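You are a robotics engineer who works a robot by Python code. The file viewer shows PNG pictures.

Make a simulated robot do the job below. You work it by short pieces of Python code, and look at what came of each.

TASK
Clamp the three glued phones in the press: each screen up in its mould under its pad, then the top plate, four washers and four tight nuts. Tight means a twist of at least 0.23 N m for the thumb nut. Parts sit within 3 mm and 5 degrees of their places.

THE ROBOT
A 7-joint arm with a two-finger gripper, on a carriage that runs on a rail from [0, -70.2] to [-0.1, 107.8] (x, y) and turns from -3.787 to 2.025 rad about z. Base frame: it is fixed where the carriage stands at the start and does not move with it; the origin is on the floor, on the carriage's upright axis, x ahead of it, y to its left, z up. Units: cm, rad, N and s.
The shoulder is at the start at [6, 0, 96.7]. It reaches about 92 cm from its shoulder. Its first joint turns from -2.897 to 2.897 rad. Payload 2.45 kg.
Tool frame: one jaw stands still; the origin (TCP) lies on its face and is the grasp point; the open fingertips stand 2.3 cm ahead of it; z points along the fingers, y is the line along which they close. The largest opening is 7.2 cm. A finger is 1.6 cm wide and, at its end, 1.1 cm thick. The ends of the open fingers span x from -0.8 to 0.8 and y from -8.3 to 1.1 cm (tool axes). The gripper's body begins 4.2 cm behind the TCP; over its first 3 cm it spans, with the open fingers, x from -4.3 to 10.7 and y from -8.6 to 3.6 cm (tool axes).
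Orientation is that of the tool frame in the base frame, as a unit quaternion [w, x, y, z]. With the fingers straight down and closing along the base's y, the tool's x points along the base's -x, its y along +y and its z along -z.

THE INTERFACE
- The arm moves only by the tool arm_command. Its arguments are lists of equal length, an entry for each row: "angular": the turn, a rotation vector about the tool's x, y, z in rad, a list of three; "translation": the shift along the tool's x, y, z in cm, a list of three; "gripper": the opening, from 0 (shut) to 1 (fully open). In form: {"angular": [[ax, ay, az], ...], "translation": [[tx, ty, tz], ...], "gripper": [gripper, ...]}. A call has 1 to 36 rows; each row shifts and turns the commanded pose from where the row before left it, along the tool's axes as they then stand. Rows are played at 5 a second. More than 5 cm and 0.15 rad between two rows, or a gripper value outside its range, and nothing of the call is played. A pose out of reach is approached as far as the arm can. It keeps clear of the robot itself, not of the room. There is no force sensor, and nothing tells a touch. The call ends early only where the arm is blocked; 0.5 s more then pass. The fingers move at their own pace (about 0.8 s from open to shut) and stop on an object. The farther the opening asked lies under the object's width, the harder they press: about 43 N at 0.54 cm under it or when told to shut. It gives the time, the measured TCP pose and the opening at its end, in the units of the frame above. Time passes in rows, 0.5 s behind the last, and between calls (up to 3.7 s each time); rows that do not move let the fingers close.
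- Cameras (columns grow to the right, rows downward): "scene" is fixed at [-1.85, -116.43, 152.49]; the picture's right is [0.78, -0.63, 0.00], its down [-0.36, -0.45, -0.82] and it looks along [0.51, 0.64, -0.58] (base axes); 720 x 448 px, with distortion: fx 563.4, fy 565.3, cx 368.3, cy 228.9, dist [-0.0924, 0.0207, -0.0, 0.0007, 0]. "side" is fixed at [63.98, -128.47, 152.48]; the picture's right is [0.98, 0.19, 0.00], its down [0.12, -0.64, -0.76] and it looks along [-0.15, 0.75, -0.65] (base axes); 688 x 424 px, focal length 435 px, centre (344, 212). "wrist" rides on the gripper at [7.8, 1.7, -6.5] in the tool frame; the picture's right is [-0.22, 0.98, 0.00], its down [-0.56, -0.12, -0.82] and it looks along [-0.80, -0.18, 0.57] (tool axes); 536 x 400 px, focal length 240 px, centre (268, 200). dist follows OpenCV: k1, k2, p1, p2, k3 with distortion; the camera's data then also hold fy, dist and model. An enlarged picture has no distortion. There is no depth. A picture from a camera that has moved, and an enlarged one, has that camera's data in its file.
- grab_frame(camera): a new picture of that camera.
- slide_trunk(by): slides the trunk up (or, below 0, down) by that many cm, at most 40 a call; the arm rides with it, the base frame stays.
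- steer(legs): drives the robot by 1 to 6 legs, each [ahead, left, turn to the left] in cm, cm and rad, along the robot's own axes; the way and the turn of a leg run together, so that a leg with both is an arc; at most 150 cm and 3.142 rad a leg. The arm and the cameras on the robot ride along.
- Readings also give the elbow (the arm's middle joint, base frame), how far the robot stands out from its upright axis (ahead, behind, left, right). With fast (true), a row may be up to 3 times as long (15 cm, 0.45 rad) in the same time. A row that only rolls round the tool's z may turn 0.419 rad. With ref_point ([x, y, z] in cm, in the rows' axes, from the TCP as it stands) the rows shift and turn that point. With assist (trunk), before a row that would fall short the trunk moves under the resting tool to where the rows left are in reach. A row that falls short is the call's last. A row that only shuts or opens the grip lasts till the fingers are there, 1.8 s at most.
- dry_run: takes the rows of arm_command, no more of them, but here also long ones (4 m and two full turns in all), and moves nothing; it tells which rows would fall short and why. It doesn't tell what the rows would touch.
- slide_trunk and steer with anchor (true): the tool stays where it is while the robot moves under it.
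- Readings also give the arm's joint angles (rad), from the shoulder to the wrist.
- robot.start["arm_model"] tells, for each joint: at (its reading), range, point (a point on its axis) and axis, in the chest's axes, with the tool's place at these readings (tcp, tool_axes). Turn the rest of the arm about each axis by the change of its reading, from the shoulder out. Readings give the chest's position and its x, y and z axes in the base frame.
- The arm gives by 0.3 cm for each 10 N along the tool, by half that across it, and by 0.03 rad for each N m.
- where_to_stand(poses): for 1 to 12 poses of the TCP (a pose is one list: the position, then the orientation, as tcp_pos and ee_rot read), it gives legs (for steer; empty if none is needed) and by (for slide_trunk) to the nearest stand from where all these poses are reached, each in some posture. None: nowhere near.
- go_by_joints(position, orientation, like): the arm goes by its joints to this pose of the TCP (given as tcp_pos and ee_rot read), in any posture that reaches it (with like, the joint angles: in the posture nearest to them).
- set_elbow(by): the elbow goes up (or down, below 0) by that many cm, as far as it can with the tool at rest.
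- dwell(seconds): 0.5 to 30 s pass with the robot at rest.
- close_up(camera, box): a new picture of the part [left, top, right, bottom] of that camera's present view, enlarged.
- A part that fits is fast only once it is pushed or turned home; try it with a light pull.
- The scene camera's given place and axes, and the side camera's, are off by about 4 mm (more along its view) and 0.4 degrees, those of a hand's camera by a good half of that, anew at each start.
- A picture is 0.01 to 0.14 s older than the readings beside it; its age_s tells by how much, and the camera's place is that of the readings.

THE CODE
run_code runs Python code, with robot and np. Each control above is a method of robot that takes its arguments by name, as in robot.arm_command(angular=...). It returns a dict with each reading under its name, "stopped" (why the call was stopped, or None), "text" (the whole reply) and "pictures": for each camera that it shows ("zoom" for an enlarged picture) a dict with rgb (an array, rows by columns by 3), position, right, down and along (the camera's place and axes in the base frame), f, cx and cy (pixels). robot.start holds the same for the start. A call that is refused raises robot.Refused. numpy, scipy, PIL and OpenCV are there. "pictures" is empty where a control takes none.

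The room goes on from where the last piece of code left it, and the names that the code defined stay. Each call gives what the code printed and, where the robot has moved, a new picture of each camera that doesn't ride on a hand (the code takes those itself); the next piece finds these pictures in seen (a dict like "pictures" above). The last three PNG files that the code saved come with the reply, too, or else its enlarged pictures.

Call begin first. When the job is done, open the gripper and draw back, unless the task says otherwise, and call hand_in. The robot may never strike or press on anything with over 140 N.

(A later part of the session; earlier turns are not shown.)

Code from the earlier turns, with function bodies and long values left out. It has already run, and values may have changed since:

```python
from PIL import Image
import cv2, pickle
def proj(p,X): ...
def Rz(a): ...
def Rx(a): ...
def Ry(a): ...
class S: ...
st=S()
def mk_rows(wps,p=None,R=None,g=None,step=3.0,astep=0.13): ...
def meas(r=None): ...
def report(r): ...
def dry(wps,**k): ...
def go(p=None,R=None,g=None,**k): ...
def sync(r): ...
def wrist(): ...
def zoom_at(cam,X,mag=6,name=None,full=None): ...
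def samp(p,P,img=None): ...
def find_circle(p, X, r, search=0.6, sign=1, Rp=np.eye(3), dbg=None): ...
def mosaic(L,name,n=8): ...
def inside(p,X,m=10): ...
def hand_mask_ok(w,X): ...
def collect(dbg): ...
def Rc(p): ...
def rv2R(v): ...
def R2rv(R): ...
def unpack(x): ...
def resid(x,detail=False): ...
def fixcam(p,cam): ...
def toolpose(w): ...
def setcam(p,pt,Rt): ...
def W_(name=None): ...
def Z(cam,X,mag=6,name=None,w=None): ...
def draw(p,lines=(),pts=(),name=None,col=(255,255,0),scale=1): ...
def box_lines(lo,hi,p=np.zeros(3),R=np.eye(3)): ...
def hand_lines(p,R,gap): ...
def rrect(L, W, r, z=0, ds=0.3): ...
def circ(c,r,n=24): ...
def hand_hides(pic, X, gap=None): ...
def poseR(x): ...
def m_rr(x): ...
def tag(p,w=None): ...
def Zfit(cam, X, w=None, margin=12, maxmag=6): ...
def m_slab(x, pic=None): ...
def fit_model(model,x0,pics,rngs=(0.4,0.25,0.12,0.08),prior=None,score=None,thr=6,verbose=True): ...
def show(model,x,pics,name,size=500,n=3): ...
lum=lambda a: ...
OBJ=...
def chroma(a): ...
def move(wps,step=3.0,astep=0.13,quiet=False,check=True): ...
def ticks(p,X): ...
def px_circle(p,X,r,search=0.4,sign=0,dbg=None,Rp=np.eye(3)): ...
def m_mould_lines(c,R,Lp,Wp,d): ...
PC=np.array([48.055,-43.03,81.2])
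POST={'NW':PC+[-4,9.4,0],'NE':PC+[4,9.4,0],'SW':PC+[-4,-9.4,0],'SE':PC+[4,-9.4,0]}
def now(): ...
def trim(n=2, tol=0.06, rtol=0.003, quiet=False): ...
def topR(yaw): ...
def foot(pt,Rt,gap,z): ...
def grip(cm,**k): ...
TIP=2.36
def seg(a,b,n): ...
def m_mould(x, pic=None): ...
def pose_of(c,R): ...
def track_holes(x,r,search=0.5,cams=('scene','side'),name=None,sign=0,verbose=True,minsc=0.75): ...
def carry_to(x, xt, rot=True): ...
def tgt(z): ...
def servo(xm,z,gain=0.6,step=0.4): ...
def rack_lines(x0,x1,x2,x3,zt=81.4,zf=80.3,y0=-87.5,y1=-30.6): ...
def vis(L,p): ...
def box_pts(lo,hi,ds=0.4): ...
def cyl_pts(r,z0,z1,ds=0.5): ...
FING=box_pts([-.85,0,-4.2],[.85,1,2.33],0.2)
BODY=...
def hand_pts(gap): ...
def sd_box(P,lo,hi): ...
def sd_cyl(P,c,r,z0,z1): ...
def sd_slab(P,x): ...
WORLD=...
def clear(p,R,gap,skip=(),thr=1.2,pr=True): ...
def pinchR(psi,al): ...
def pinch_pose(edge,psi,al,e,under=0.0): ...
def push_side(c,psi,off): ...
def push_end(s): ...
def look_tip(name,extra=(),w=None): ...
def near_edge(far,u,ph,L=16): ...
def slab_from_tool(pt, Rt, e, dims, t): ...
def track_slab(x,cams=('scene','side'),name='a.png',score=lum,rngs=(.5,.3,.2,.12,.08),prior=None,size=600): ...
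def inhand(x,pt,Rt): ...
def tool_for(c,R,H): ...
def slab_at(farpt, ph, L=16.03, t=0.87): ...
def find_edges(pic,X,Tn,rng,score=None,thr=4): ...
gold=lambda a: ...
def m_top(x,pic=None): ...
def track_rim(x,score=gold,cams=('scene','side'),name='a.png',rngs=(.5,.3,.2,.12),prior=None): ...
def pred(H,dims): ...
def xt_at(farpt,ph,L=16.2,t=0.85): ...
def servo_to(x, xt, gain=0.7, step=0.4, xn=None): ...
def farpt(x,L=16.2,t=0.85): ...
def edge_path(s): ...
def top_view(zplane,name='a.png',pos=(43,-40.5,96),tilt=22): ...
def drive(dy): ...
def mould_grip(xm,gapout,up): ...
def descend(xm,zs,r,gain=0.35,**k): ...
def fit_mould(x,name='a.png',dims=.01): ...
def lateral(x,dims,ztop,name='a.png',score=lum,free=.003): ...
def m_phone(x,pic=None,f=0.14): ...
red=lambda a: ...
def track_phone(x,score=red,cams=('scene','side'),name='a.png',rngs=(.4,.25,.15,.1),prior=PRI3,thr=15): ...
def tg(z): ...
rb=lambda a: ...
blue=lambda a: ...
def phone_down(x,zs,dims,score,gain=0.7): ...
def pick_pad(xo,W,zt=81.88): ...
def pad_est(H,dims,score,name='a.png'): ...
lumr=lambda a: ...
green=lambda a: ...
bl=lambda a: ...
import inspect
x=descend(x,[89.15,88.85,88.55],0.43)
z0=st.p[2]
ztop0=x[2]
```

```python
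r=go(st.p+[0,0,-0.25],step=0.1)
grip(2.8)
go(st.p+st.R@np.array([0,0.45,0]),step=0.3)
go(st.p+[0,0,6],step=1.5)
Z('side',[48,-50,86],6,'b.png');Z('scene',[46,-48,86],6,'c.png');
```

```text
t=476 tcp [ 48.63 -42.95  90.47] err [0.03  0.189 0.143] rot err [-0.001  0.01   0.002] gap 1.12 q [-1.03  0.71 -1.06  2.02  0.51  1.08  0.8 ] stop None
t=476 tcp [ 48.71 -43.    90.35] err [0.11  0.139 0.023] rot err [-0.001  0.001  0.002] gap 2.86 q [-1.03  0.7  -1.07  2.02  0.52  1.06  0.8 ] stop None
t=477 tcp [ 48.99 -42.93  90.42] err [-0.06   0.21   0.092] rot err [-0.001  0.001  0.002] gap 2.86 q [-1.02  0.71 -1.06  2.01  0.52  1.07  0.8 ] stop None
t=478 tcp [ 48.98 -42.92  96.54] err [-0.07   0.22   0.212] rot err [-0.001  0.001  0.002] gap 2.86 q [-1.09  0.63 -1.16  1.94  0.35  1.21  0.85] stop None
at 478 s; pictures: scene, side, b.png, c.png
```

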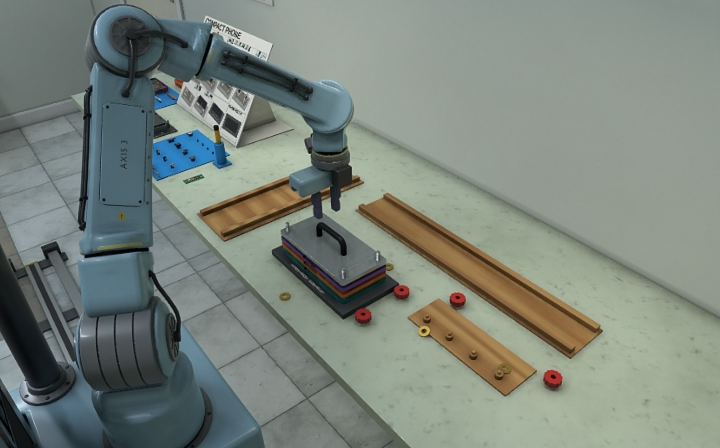

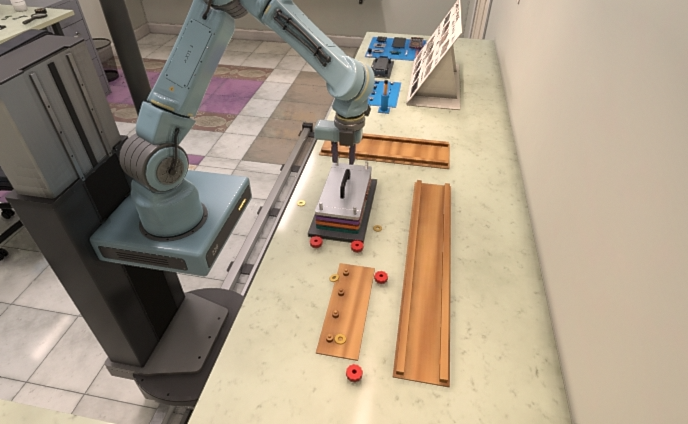

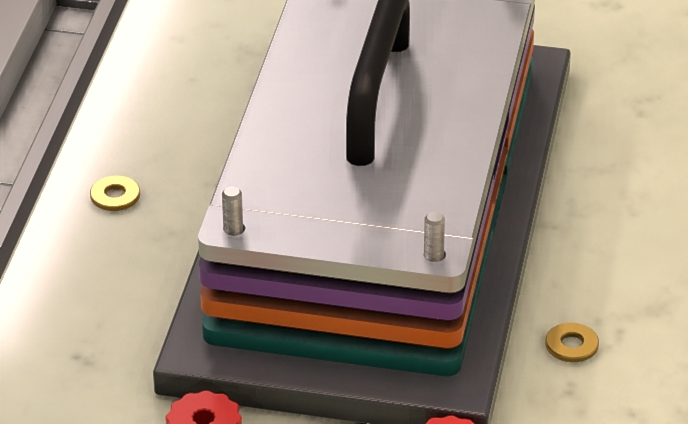

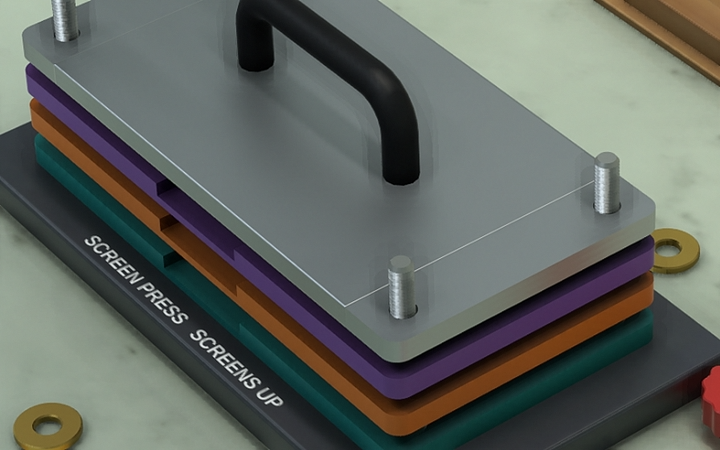

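```python
print(list(WORLD.keys()))
WS={'w1':[36.5,-43.6,80.2],'w2':[57.35,-49.4,80.2],'w3':[50.3,-67.2,80.35],'w4':[54.8,-80.9,80.5]}
ims=[]
for c in ['scene','side']:
    for k,X in WS.items():
        p=Z(c,X,6); u,v=proj(p,np.array(X))[0].astype(int); a=p['rgb'][max(v-60,0):v+60,max(u-60,0):u+60]
        ims.append(cv2.resize(a,(300,300),interpolation=cv2.INTER_CUBIC))
Image.fromarray(np.vstack([np.hstack(ims[:4]),np.hstack(ims[4:])])).save('a.png')
```

```text
['table', 'base', 'stack', 'posts', 'railW', 'railE', 'floor', 'mrack', 'plate', 'pegs', 'n1', 'n2', 'n3', 'n4', 'small', 'big', 'pad_t', 'pad_p', 'pad_o']
at 478 s; pictures: a.png
```

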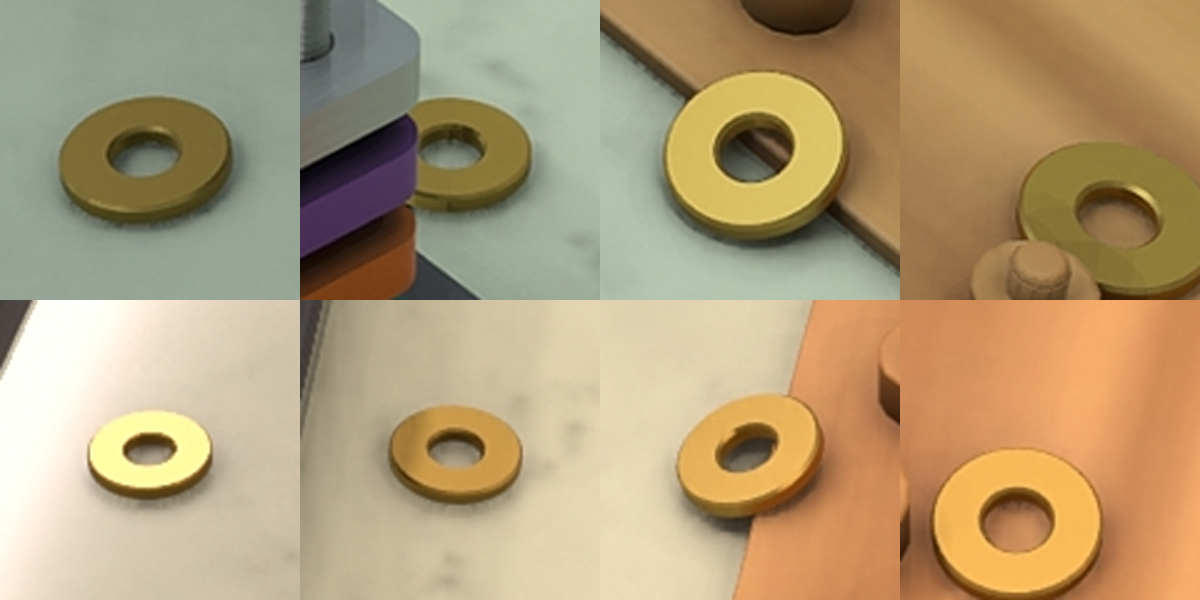

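```python
print(st.stack); print(FING.min(0),FING.max(0)); print({k:(v.min(0),v.max(0)) for k,v in BODY.items()})
```

```text
85.85
[-0.85  0.   -4.2 ] [0.85 1.6  2.33]
{'body': (array([-2.05, -8.1 , -7.3 ]), array([ 2.05,  2.65, -4.2 ])), 'bbox': (array([-4.3 , -1.75, -8.4 ]), array([-2.  ,  1.75, -5.  ])), 'flange': (array([ -3.641,  -3.648, -10.5  ]), array([ 3.65 ,  3.648, -7.2  ])), 'neck': (array([ -4.393,  -4.398, -15.   ]), array([  4.4  ,   4.398, -10.5  ])), 'wrist': (array([ -6.493,  -6.5  , -24.687]), array([  6.496,   6.492, -11.705])), 'cam': (array([ 6.632,  0.144, -9.238]), array([11.046,  3.817, -5.312])), 'bracket': (array([ 2.9,  0.3, -9.3]), array([ 8.8,  2.4, -7.3]))}
at 478 s; pictures: none, as the robot has not moved
```

```python
def m_wash(x,pic=None):
    # x: centre of top face, yaw(unused), tilts, ro, ri, thickness ; silhouettes as seen from pic
    R=poseR(x); out=[];Ts=[]
    for r,sg,n in((x[6],1,48),(x[7],-1,28)):
        P,Tn=circ([0,0,0],r,n)
        if pic is not None:
            o=R.T@(pic['position']-x[:3]); N=sg*P/r
            vis=((o-P)*N).sum(1)>0; top=o[2]>0; P=P.copy()
            P[vis==top,2]=-x[8]
            if sg<0:   # hole: keep it simple, slide the hidden parts to the lens-shaped opening
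                pass
        out.append(P);Ts.append(Tn)
    return np.vstack(out)@R.T+x[:3],np.vstack(Ts)@R.T
yel=lambda a:250*((a[...,0]+a[...,1])/2-a[...,2])/(a.mean(-1)+20)
WX={}; L=[]
for k,X in {'w1':[36.5,-43.6,80.2,0,0,0],'w2':[57.35,-49.4,80.2,0,0,0],'w3':[50.3,-67.2,80.45,0,0,-15],'w4':[55.0,-81.5,80.5,0,0,0]}.items():
    pics=[Z(c,X[:3],6) for c in('scene','side')]
    x=fit_model(m_wash,X+[1.0,0.43,0.2],pics,rngs=(.45,.3,.2,.12,.08),prior=[1,1,1,.01,10,10,.1,.1,.1],score=None)
    WX[k]=x; L+=show(m_wash,x,pics,None,size=300)
mosaic(L,'a.png',4)
```

```text
fit [ 36.393 -43.51   80.193   0.     -0.683  -0.65    1.061   0.474   0.052] n [76, 76] med 0.009
fit [ 57.417 -49.29   80.164  -0.     -1.04   -0.157   1.092   0.468   0.245] n [71, 76] med 0.0072
fit [ 50.249 -67.275  80.537  -0.     -0.567 -17.376   1.04    0.489   0.051] n [76, 76] med 0.0077
fit [ 54.582 -81.743  80.75    0.    -20.875   1.343   0.927   0.372   0.17 ] n [71, 66] med 0.0163
at 478 s; pictures: a.png
```

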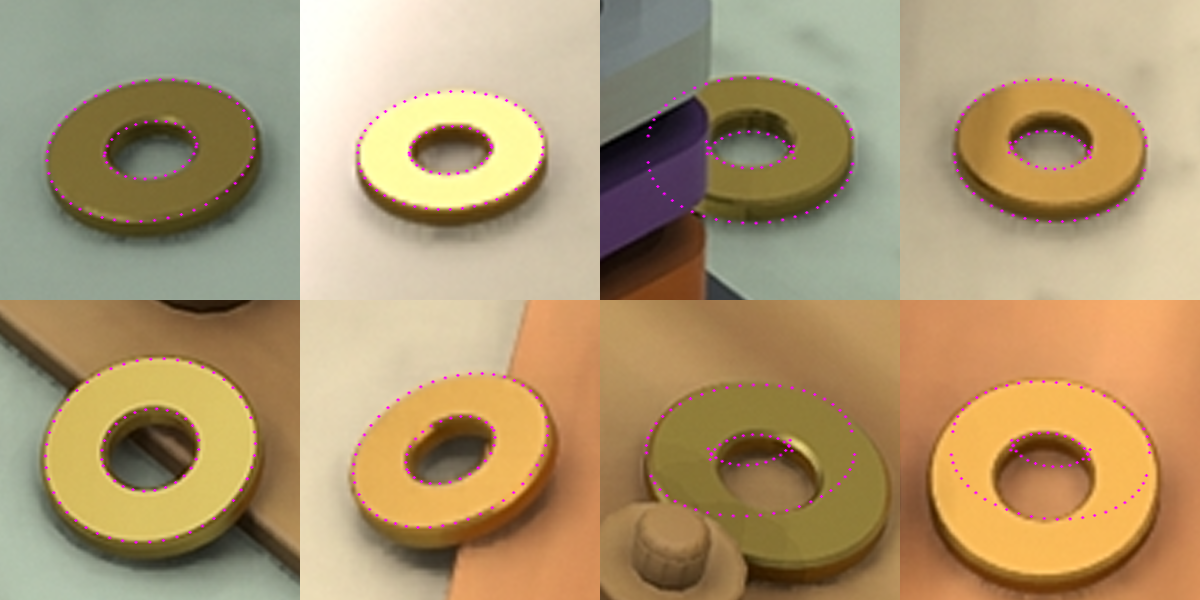

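```python
L=[]
for k,X in {'w1':[36.39,-43.51,80.22,0,0,0],'w2':[57.42,-49.29,80.2,0,0,0],'w3':[50.25,-67.27,80.54,0,0,-17.4],'w4':[54.7,-82.0,80.55,0,0,0]}.items():
    pics=[Z(c,X[:3],6) for c in('scene','side')]
    x=fit_model(m_wash,X+[1.1,0.45,0.25],pics,rngs=(.25,.15,.1,.06) if k=='w4' else (.1,.07,.05),prior=[1,1,1,.01,3,3,.01,.01,.003],score=None)
    WX[k]=x; L+=show(m_wash,x,pics,None,size=300)
mosaic(L,'a.png',4)
xplate=track_slab(np.array([PC[0],PC[1],86.6,0,0,0,21.4,10.6,0.8,0.75]),name='b.png') if False else None
print(OBJ.keys())
```

```text
fit [ 36.398 -43.533  80.18    0.     -0.855   0.405   1.094   0.452   0.25 ] n [76, 74] med 0.0078
fit [ 57.42  -49.29   80.167  -0.     -1.159   0.104   1.094   0.459   0.249] n [71, 76] med 0.0088
fit [ 50.242 -67.277  80.488  -0.     -1.172 -18.258   1.088   0.459   0.25 ] n [72, 74] med 0.0149
fit [ 54.585 -82.012  80.565   0.     -1.264  -0.558   1.086   0.461   0.25 ] n [73, 76] med 0.0202
dict_keys(['big', 'small', 'mid', 'pad_t', 'pad_p', 'pad_o', 'mt', 'mo', 'mp'])
at 478 s; pictures: a.png
```

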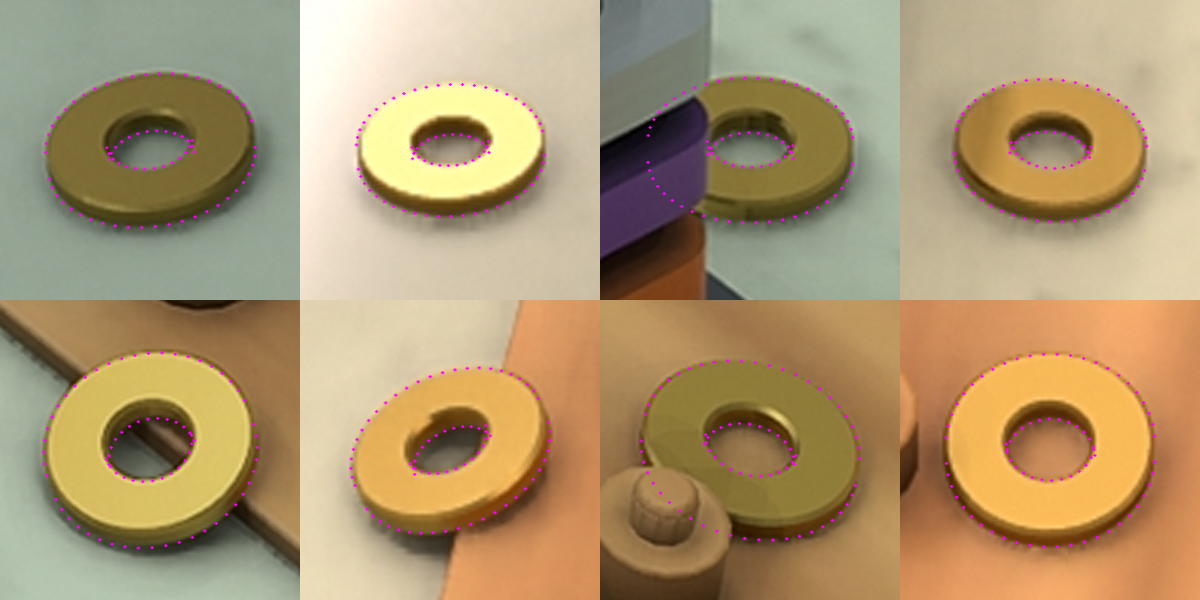

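```python
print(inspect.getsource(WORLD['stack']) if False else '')
def box_sd(lo,hi):
    lo=np.array(lo,float);hi=np.array(hi,float)
    def f(P):
        q=np.maximum(lo-P,P-hi); return np.linalg.norm(np.maximum(q,0),axis=1)+np.minimum(q.max(1),0)
    return f
st.stack=86.6
for k in ['plate','small','big','pad_t','pad_p','pad_o']: WORLD.pop(k,None)
WORLD['top']=box_sd([PC[0]-5.35,PC[1]-10.75,81],[PC[0]+5.35,PC[1]+10.75,86.6])
WORLD['handle']=box_sd([PC[0]-.65,PC[1]-5.5,86],[PC[0]+.65,PC[1]+5.5,90.3])
Rw=topR(-90)
def wgrip(c,R,clr=0.45,up=0.0,th=0.2):
    # TCP for a washer whose top-face centre is c: fingertips level with its underside
    return np.array(c[:3])+R@np.array([0,1.1+clr,th-TIP-up])
pw=wgrip(WX['w1'],Rw); print(pw); clear(pw,Rw,3.2)
move([([pw[0],pw[1],96],Rw,3.2/7.2,3),(pw+[0,0,1.0],Rw,None,2.0)]); trim()
look_tip('a.png'); Z('side',WX['w1'][:3]+[0,0,1],6,'b.png');Z('scene',WX['w1'][:3]+[0,0,1],6,'c.png');
```

```text
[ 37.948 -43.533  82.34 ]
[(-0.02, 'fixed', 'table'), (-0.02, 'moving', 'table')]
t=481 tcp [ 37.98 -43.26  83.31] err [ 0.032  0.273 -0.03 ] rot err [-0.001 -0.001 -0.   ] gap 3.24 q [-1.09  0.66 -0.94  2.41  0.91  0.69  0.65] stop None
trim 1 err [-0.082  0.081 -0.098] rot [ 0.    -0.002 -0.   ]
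at 482 s; pictures: scene, side, a.png, b.png, c.png
```

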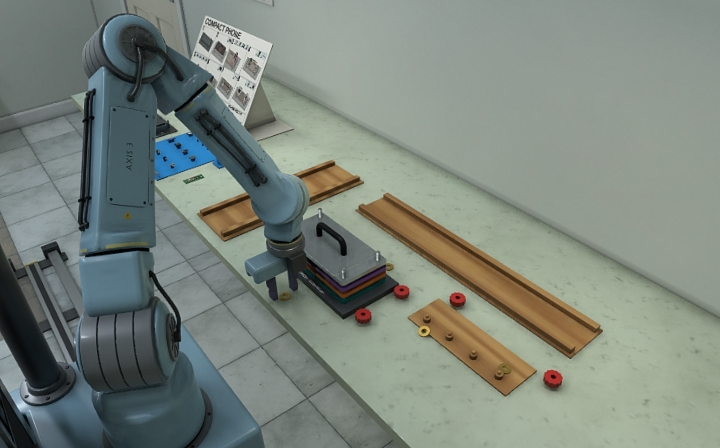

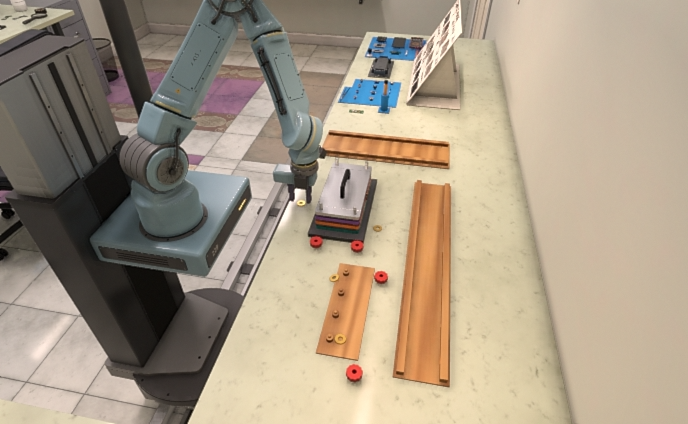

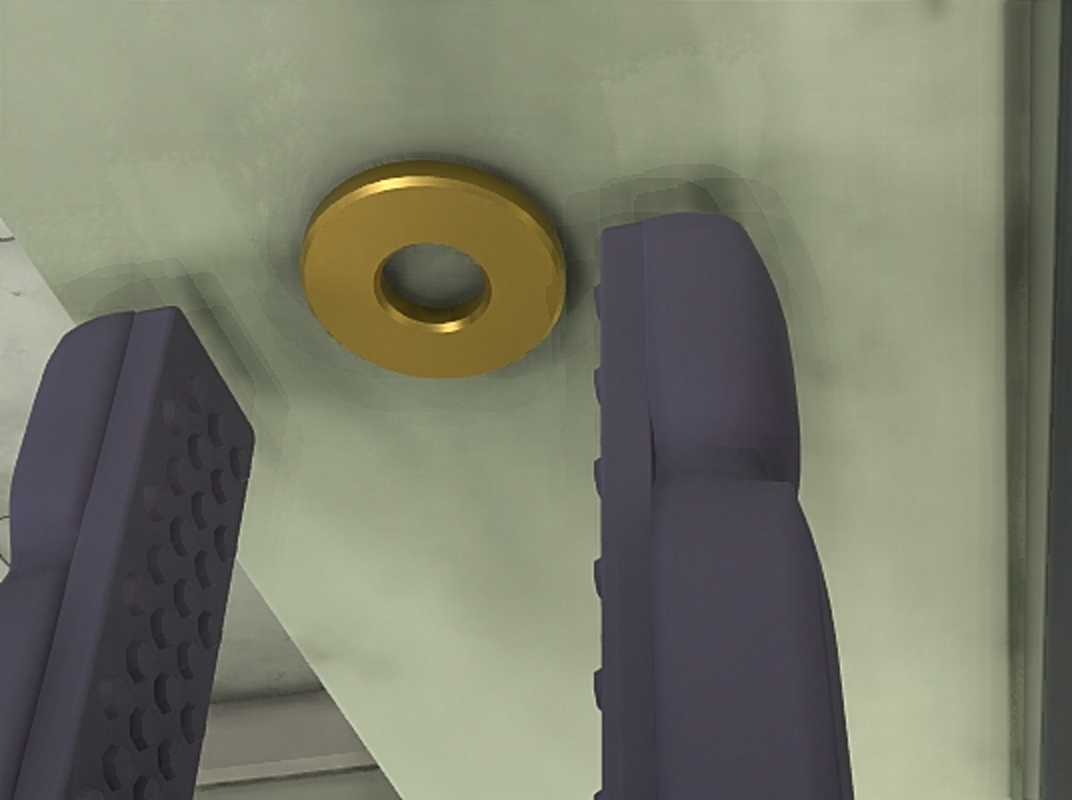

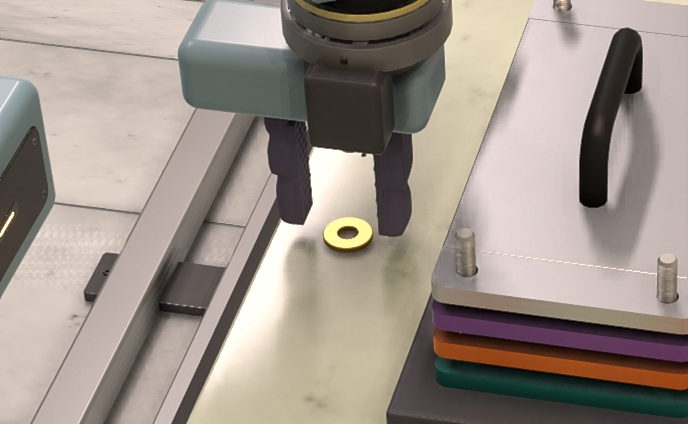

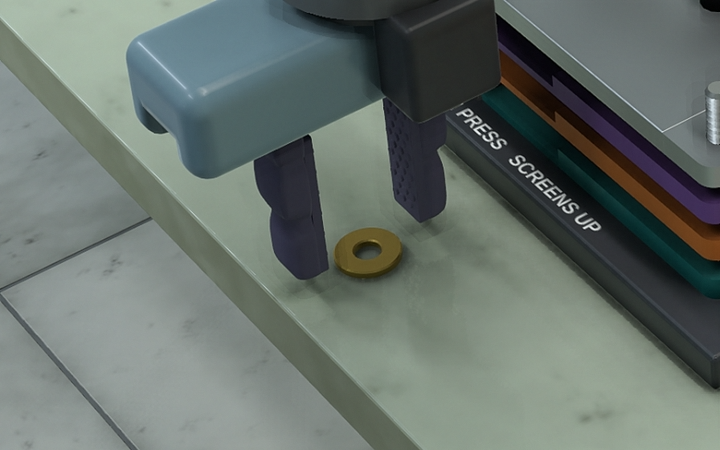

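```python
WD=[1.09,0.455,0.2]
def fit_wash(x0,cams=('wrist',),rngs=(.3,.2,.12,.07),prior=None,name=None,score=yel,w=None,verbose=True):
    w=w or W_(); x0=np.concatenate([x0[:6],WD]); X,_=m_wash(x0)
    pics=[tag(Z(c,x0[:3],5 if c=='wrist' else 6,w=w),w) for c in cams]
    x=fit_model(m_wash,x0,pics,rngs=rngs,prior=prior or [1,1,1,.001,3,3,.003,.01,.003],score=score,verbose=verbose)
    if name: show(m_wash,x,pics,name,size=400)
    rel=w['Rt'].T@(x[:3]-w['pt']); n=w['Rt'].T@poseR(x)[:,2]
    if verbose: print('  in tool',rel,'normal',n)
    return x,rel,n
x,rel,n=fit_wash(WX['w1'],prior=[1,1,.02,.001,1,1,.003,.01,.003],name='a.png')
go(pw+[0,0,0.25],step=0.3)
x,rel,n=fit_wash(WX['w1'],prior=[1,1,.02,.001,1,1,.003,.01,.003],name='b.png')
```

```text
fit [ 36.371 -43.515  80.178   0.     -0.329   0.25    1.09    0.445   0.2  ] n [73] med 0.0044
  in tool [-0.064 -1.5    3.061] normal [ 0.006  0.006 -1.   ]
t=483 tcp [ 37.99 -43.72  82.47] err [ 0.042 -0.187 -0.12 ] rot err [ 0.001 -0.001  0.001] gap 3.24 q [-1.08  0.69 -0.93  2.42  0.97  0.69  0.6 ] stop None
fit [ 36.553 -43.661  80.18    0.     -0.572   0.382   1.09    0.445   0.2  ] n [69] med 0.0042
  in tool [ 0.02  -1.411  2.349] normal [ 0.009  0.008 -1.   ]
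at 483 s; pictures: scene, side, a.png, b.png
```

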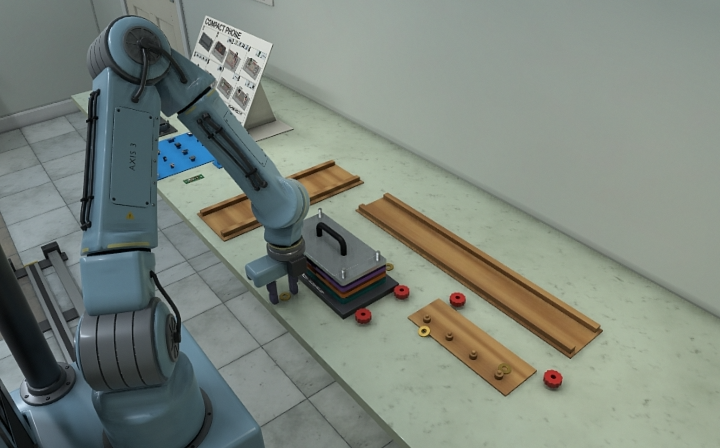

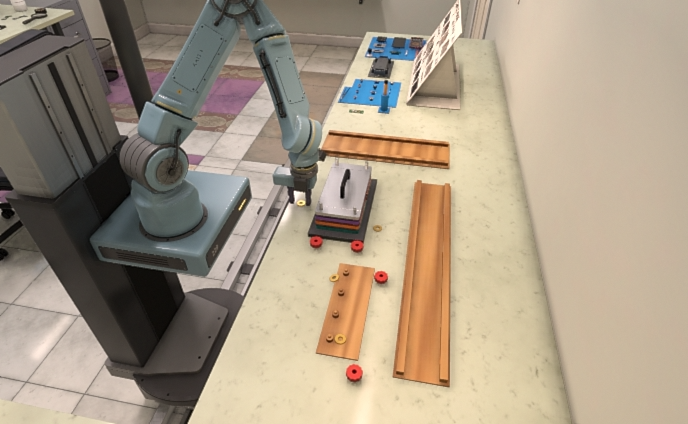

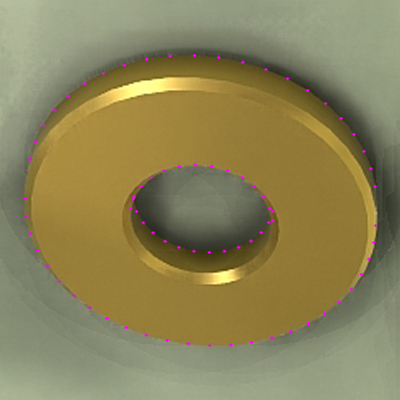

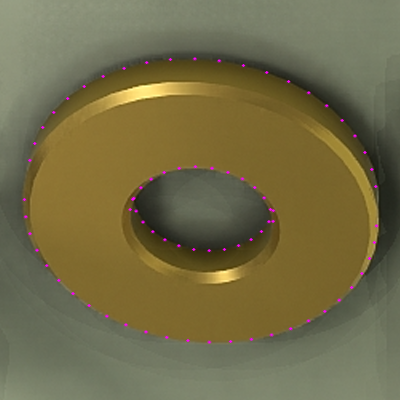

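```python
p1=st.p+st.R@np.array([0,-0.28,0]); move([(p1,None,None,0.3),(p1+[0,0,-0.28],None,None,0.15)])
x,rel,n=fit_wash(x,prior=[1,1,1,.001,1,1,.003,.01,.003])
grip(2.45); grip(1.85)
x,rel,n=fit_wash(x,name='a.png')
look_tip('b.png');
```

```text
t=483 tcp [ 37.46 -43.57  82.29] err [-0.208 -0.037 -0.02 ] rot err [ 0.001 -0.001  0.001] gap 3.22 q [-1.08  0.68 -0.93  2.42  0.98  0.68  0.59] stop None
fit [ 36.394 -43.555  80.114   0.     -0.448   0.329   1.09    0.445   0.2  ] n [63] med 0.0048
  in tool [-0.024 -1.138  2.178] normal [ 0.008  0.007 -1.   ]
t=484 tcp [ 37.46 -43.57  82.29] err [-0.208 -0.037 -0.02 ] rot err [-0.     0.     0.001] gap 2.42 q [-1.08  0.68 -0.93  2.42  0.98  0.68  0.59] stop None
t=485 tcp [ 37.44 -43.57  82.29] err [-0.228 -0.037 -0.02 ] rot err [-0.     0.     0.001] gap 2.08 q [-1.08  0.68 -0.93  2.42  0.98  0.68  0.59] stop None
fit [ 36.5   -43.538  80.162   0.     -0.36    0.282   1.09    0.444   0.2  ] n [54] med 0.0065
  in tool [-0.007 -1.008  2.131] normal [ 0.006  0.005 -1.   ]
at 485 s; pictures: scene, side, a.png, b.png
```

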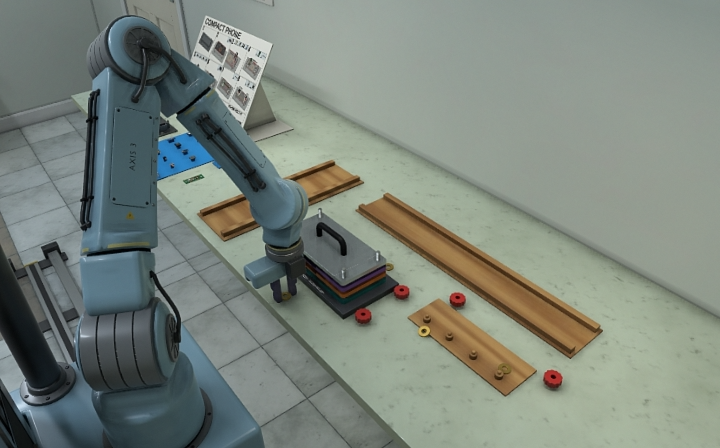

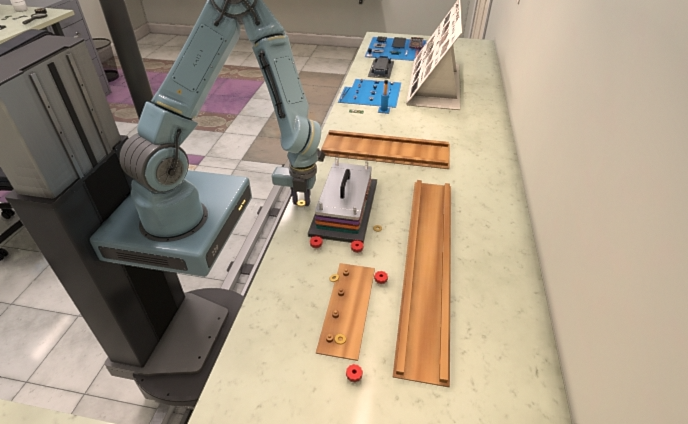

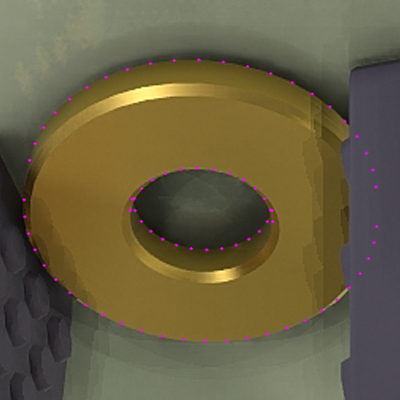

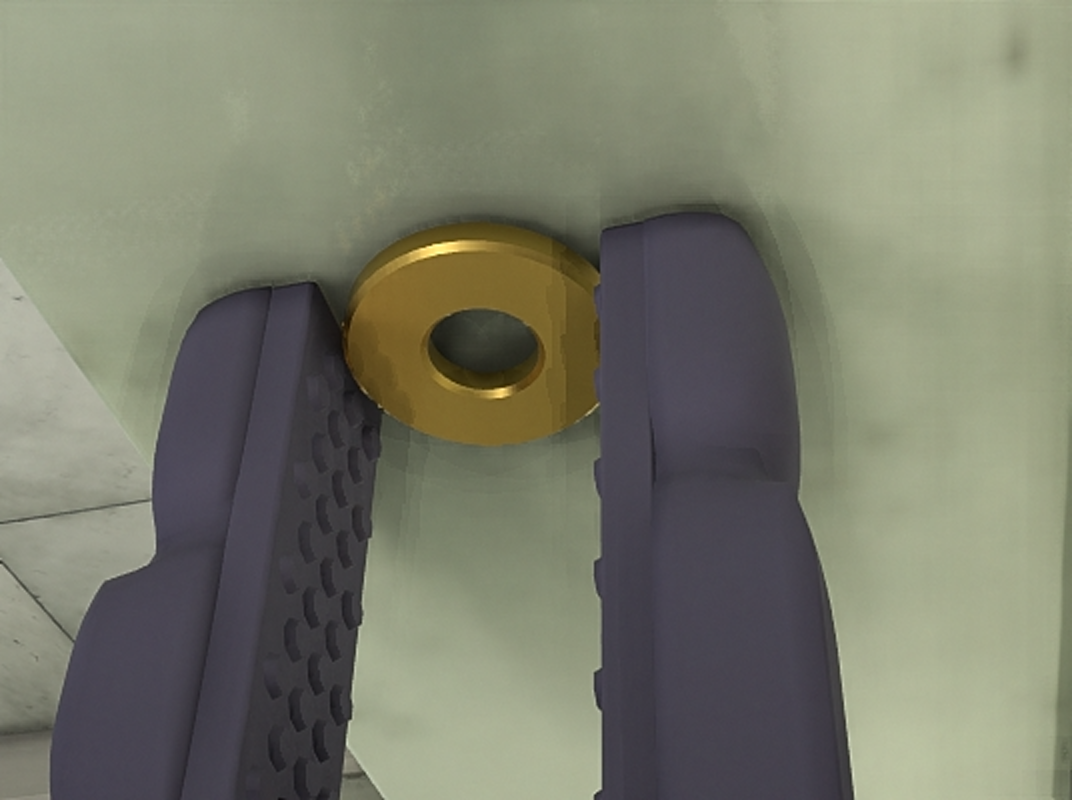

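```python
Hw=inhand(x,*now())
go(st.p+[0,0,1.5],step=0.4)
x,rel,n=fit_wash(pred(Hw,[]),name='a.png')
Z('side',x[:3],6,'b.png');
```

```text
t=486 tcp [ 37.4  -43.61  83.55] err [-0.268 -0.077 -0.26 ] rot err [-0.     0.     0.001] gap 2.08 q [-1.11  0.66 -0.97  2.42  0.91  0.7   0.64] stop None
fit [ 36.457 -43.6    81.448  -0.016  -0.814  -0.112   1.09    0.447   0.2  ] n [54] med 0.0042
  in tool [-0.01  -1.008  2.142] normal [ 0.014 -0.002 -1.   ]
at 486 s; pictures: scene, side, a.png, b.png
```

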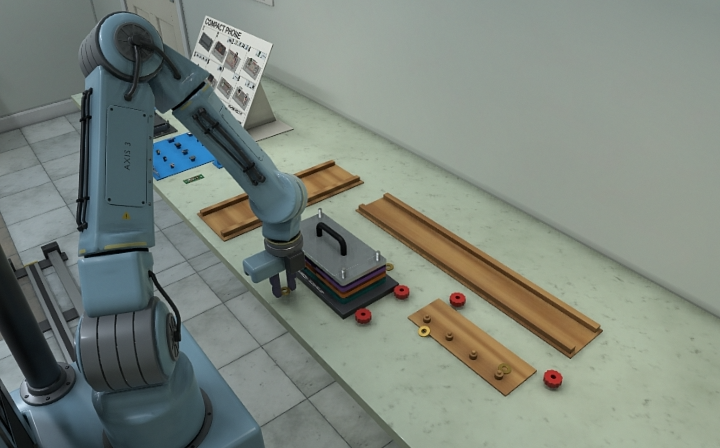

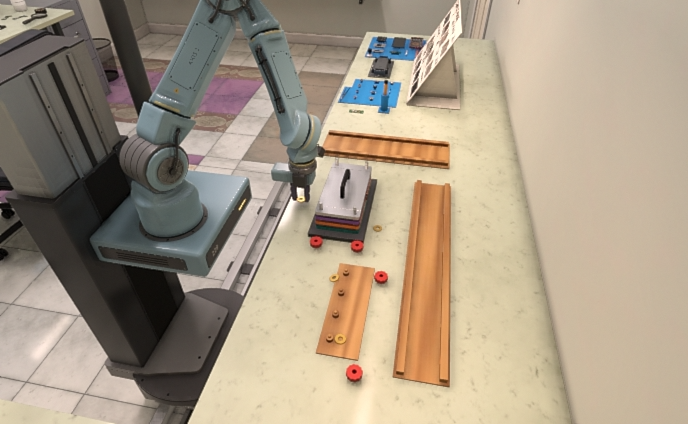

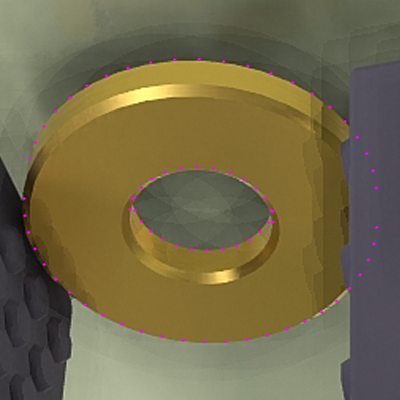

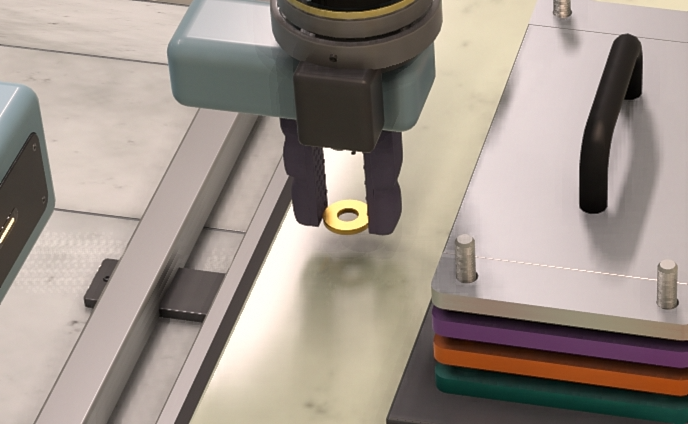

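```python
Hw=inhand(x,*now())
def over(post,ztop,R,relv): return np.array([POST[post][0],POST[post][1],ztop])-R@relv
pt_=over('NW',89.25,Rw,rel)
move([([st.p[0],st.p[1],94],Rw,None,2.5),([pt_[0],pt_[1],94],Rw,None,2.0),(pt_,Rw,None,0.8)]); trim()
xp=pred(Hw,[]); x,rel2,n=fit_wash(xp,cams=('side','scene','wrist'),name='a.png'); print(x[:2]-POST['NW'][:2], xp)
look_tip('b.png');
```

```text
t=489 tcp [ 44.99 -33.72  91.21] err [-0.073 -0.1   -0.182] rot err [-0.     0.     0.001] gap 2.08 q [-1.28  0.72 -1.12  2.01  0.51  1.11  1.  ] stop None
trim 1 err [-0.077  0.009  0.01 ] rot [ 0.    -0.001  0.002]
fit [ 43.982 -33.603  89.283   0.024   0.287   0.286   1.09    0.449   0.2  ] n [53, 41, 54] med 0.0089
  in tool [ 0.008 -1.005  2.119] normal [-0.005  0.006 -1.   ]
[-0.073  0.027] [ 43.98  -33.622  89.259   0.024  -0.77   -0.146]
at 490 s; pictures: scene, side, a.png, b.png
```

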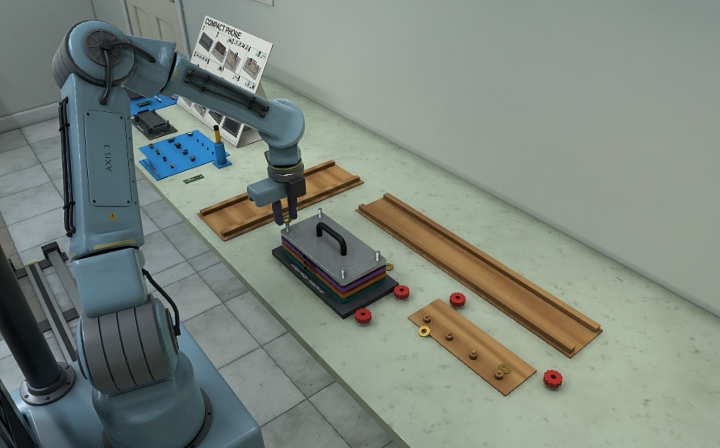

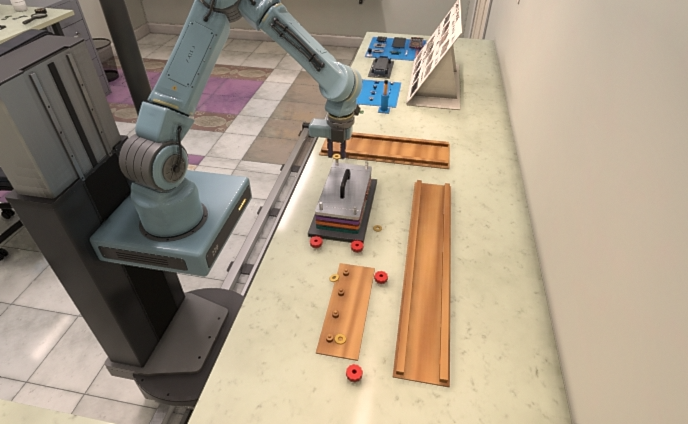

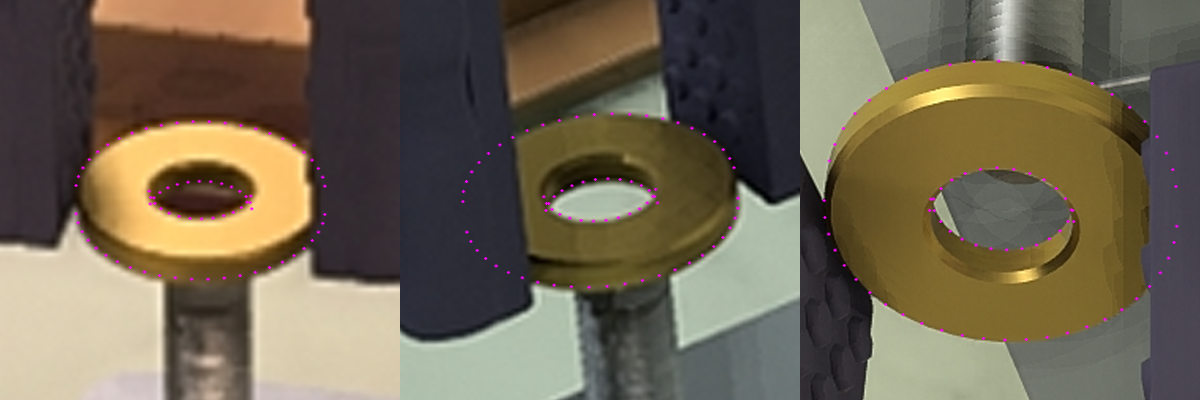

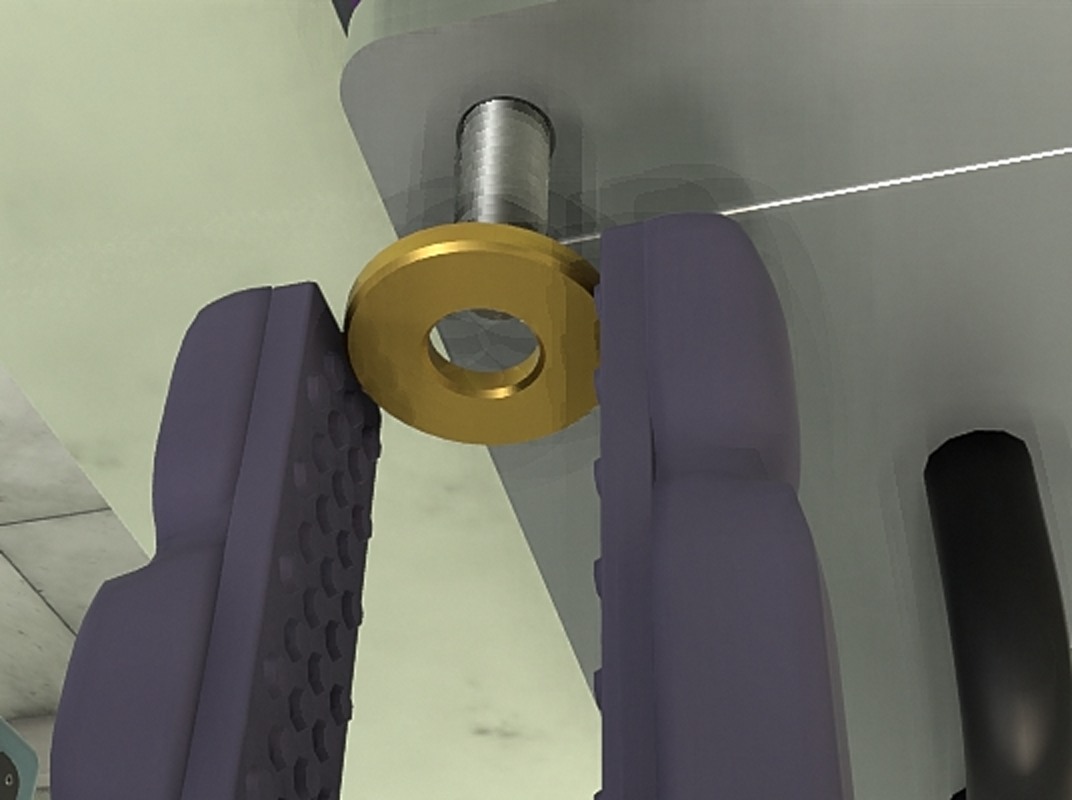

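```python
def wash_abs(x0,name=None):
    x,_,_=fit_wash(x0,cams=('side','scene'),name=name,verbose=False,prior=[1,1,1,.001,1,1,.003,.01,.003]); return x
def wash_on(post,x,zs,gain=0.6):
    P=np.array(POST[post][:2])
    for z in zs:
        d=np.concatenate([(P-x[:2])*gain,[z-x[2]]]); go(st.p+d,step=0.2,quiet=True)
        x=wash_abs(np.concatenate([x[:3]+d,x[3:6]]),name='a.png'); print('z',z,'washer',x[:2]-P,round(x[2],2),'tilt',x[4:6])
        if x[2]-z>0.2: print('LAG'); break
    return x
x=wash_abs(x); print(x)
x=wash_on('NW',x,[88.9])
for i in range(4):
    if np.hypot(*(x[:2]-POST['NW'][:2]))<0.05: break
    x=wash_on('NW',x,[88.9])
x=wash_on('NW',x,[88.55,88.2],gain=0.4)
fit_wash(x); look_tip('b.png');
```

```text
[ 43.97  -33.587  89.271   0.024   0.646   0.297   1.09    0.454   0.2  ]
z 88.9 washer [-0.025  0.054] 88.99 tilt [ 0.091 -0.041]
z 88.9 washer [0.072 0.033] 88.87 tilt [-0.156  0.173]
z 88.9 washer [ 0.02  -0.062] 88.88 tilt [-0.298  0.333]
z 88.9 washer [0.064 0.003] 88.98 tilt [0.008 0.064]
z 88.9 washer [0.081 0.046] 88.86 tilt [-0.212  0.255]
z 88.55 washer [-0.056 -0.017] 88.59 tilt [1.336 0.417]
z 88.2 washer [-0.047  0.007] 88.15 tilt [1.031 0.581]
fit [ 44.092 -33.505  88.212   0.024   0.032  -0.497   1.09    0.448   0.2  ] n [46] med 0.0076
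  in tool [ 0.067 -0.979  2.047] normal [-0.001 -0.009 -1.   ]
at 494 s; pictures: scene, side, a.png, b.png
```

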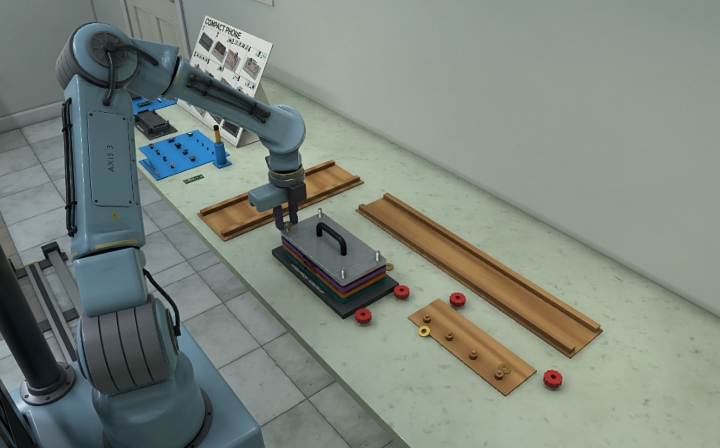

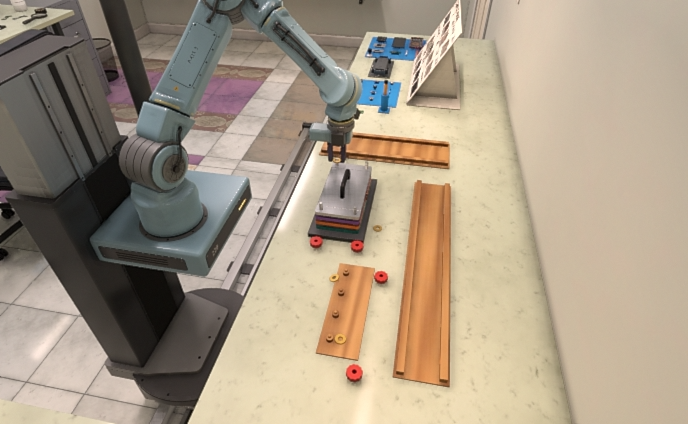

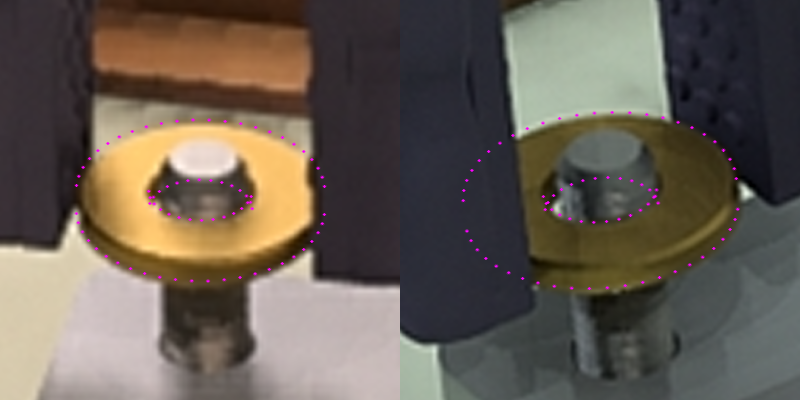

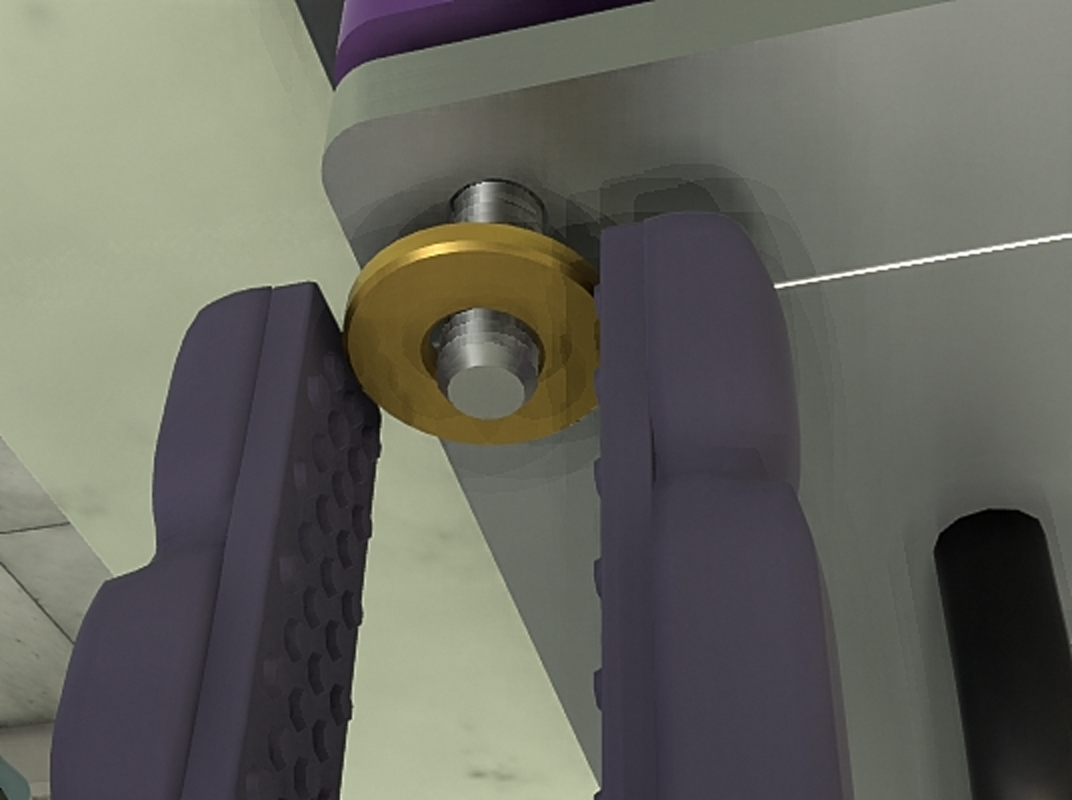

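```python
def wash_release(post,x,zend=86.93):
    P=np.array(POST[post][:2]); d=np.concatenate([(P-x[:2])*0.5,[zend-x[2]]]); go(st.p+d,step=0.3)
    x=wash_abs(np.concatenate([x[:3]+d,x[3:6]])); print('before release',x[:2]-P,x[2],x[4:6])
    grip(3.2); p1=st.p+st.R@np.array([0,0.35,0]); move([(p1,None,None,0.35),(p1+[0,0,5],None,None,1.5)])
    x=wash_abs(np.array([P[0],P[1],86.8,0,0,0]),name='a.png'); print('seated',x[:2]-P,x[2],x[4:6]); return x
x=wash_release('NW',x)
```

```text
t=495 tcp [ 45.15 -33.8   89.05] err [ 0.1   -0.123  0.085] rot err [-0.     0.     0.001] gap 2.08 q [-1.25  0.75 -1.08  2.03  0.58  1.06  0.98] stop None
before release [0.005 0.002] 86.84641819476501 [0.52  0.338]
t=496 tcp [ 45.16 -33.8   89.05] err [ 0.11  -0.123  0.085] rot err [-0.     0.     0.001] gap 3.22 q [-1.25  0.75 -1.08  2.03  0.58  1.06  0.98] stop None
t=498 tcp [ 45.5  -33.63  94.05] err [0.1   0.047 0.085] rot err [-0.     0.     0.001] gap 3.17 q [-1.3   0.68 -1.14  1.97  0.42  1.18  1.04] stop None
seated [-0.036 -0.03 ] 86.82061849801129 [-1.087 -0.172]
at 498 s; pictures: scene, side, a.png
```

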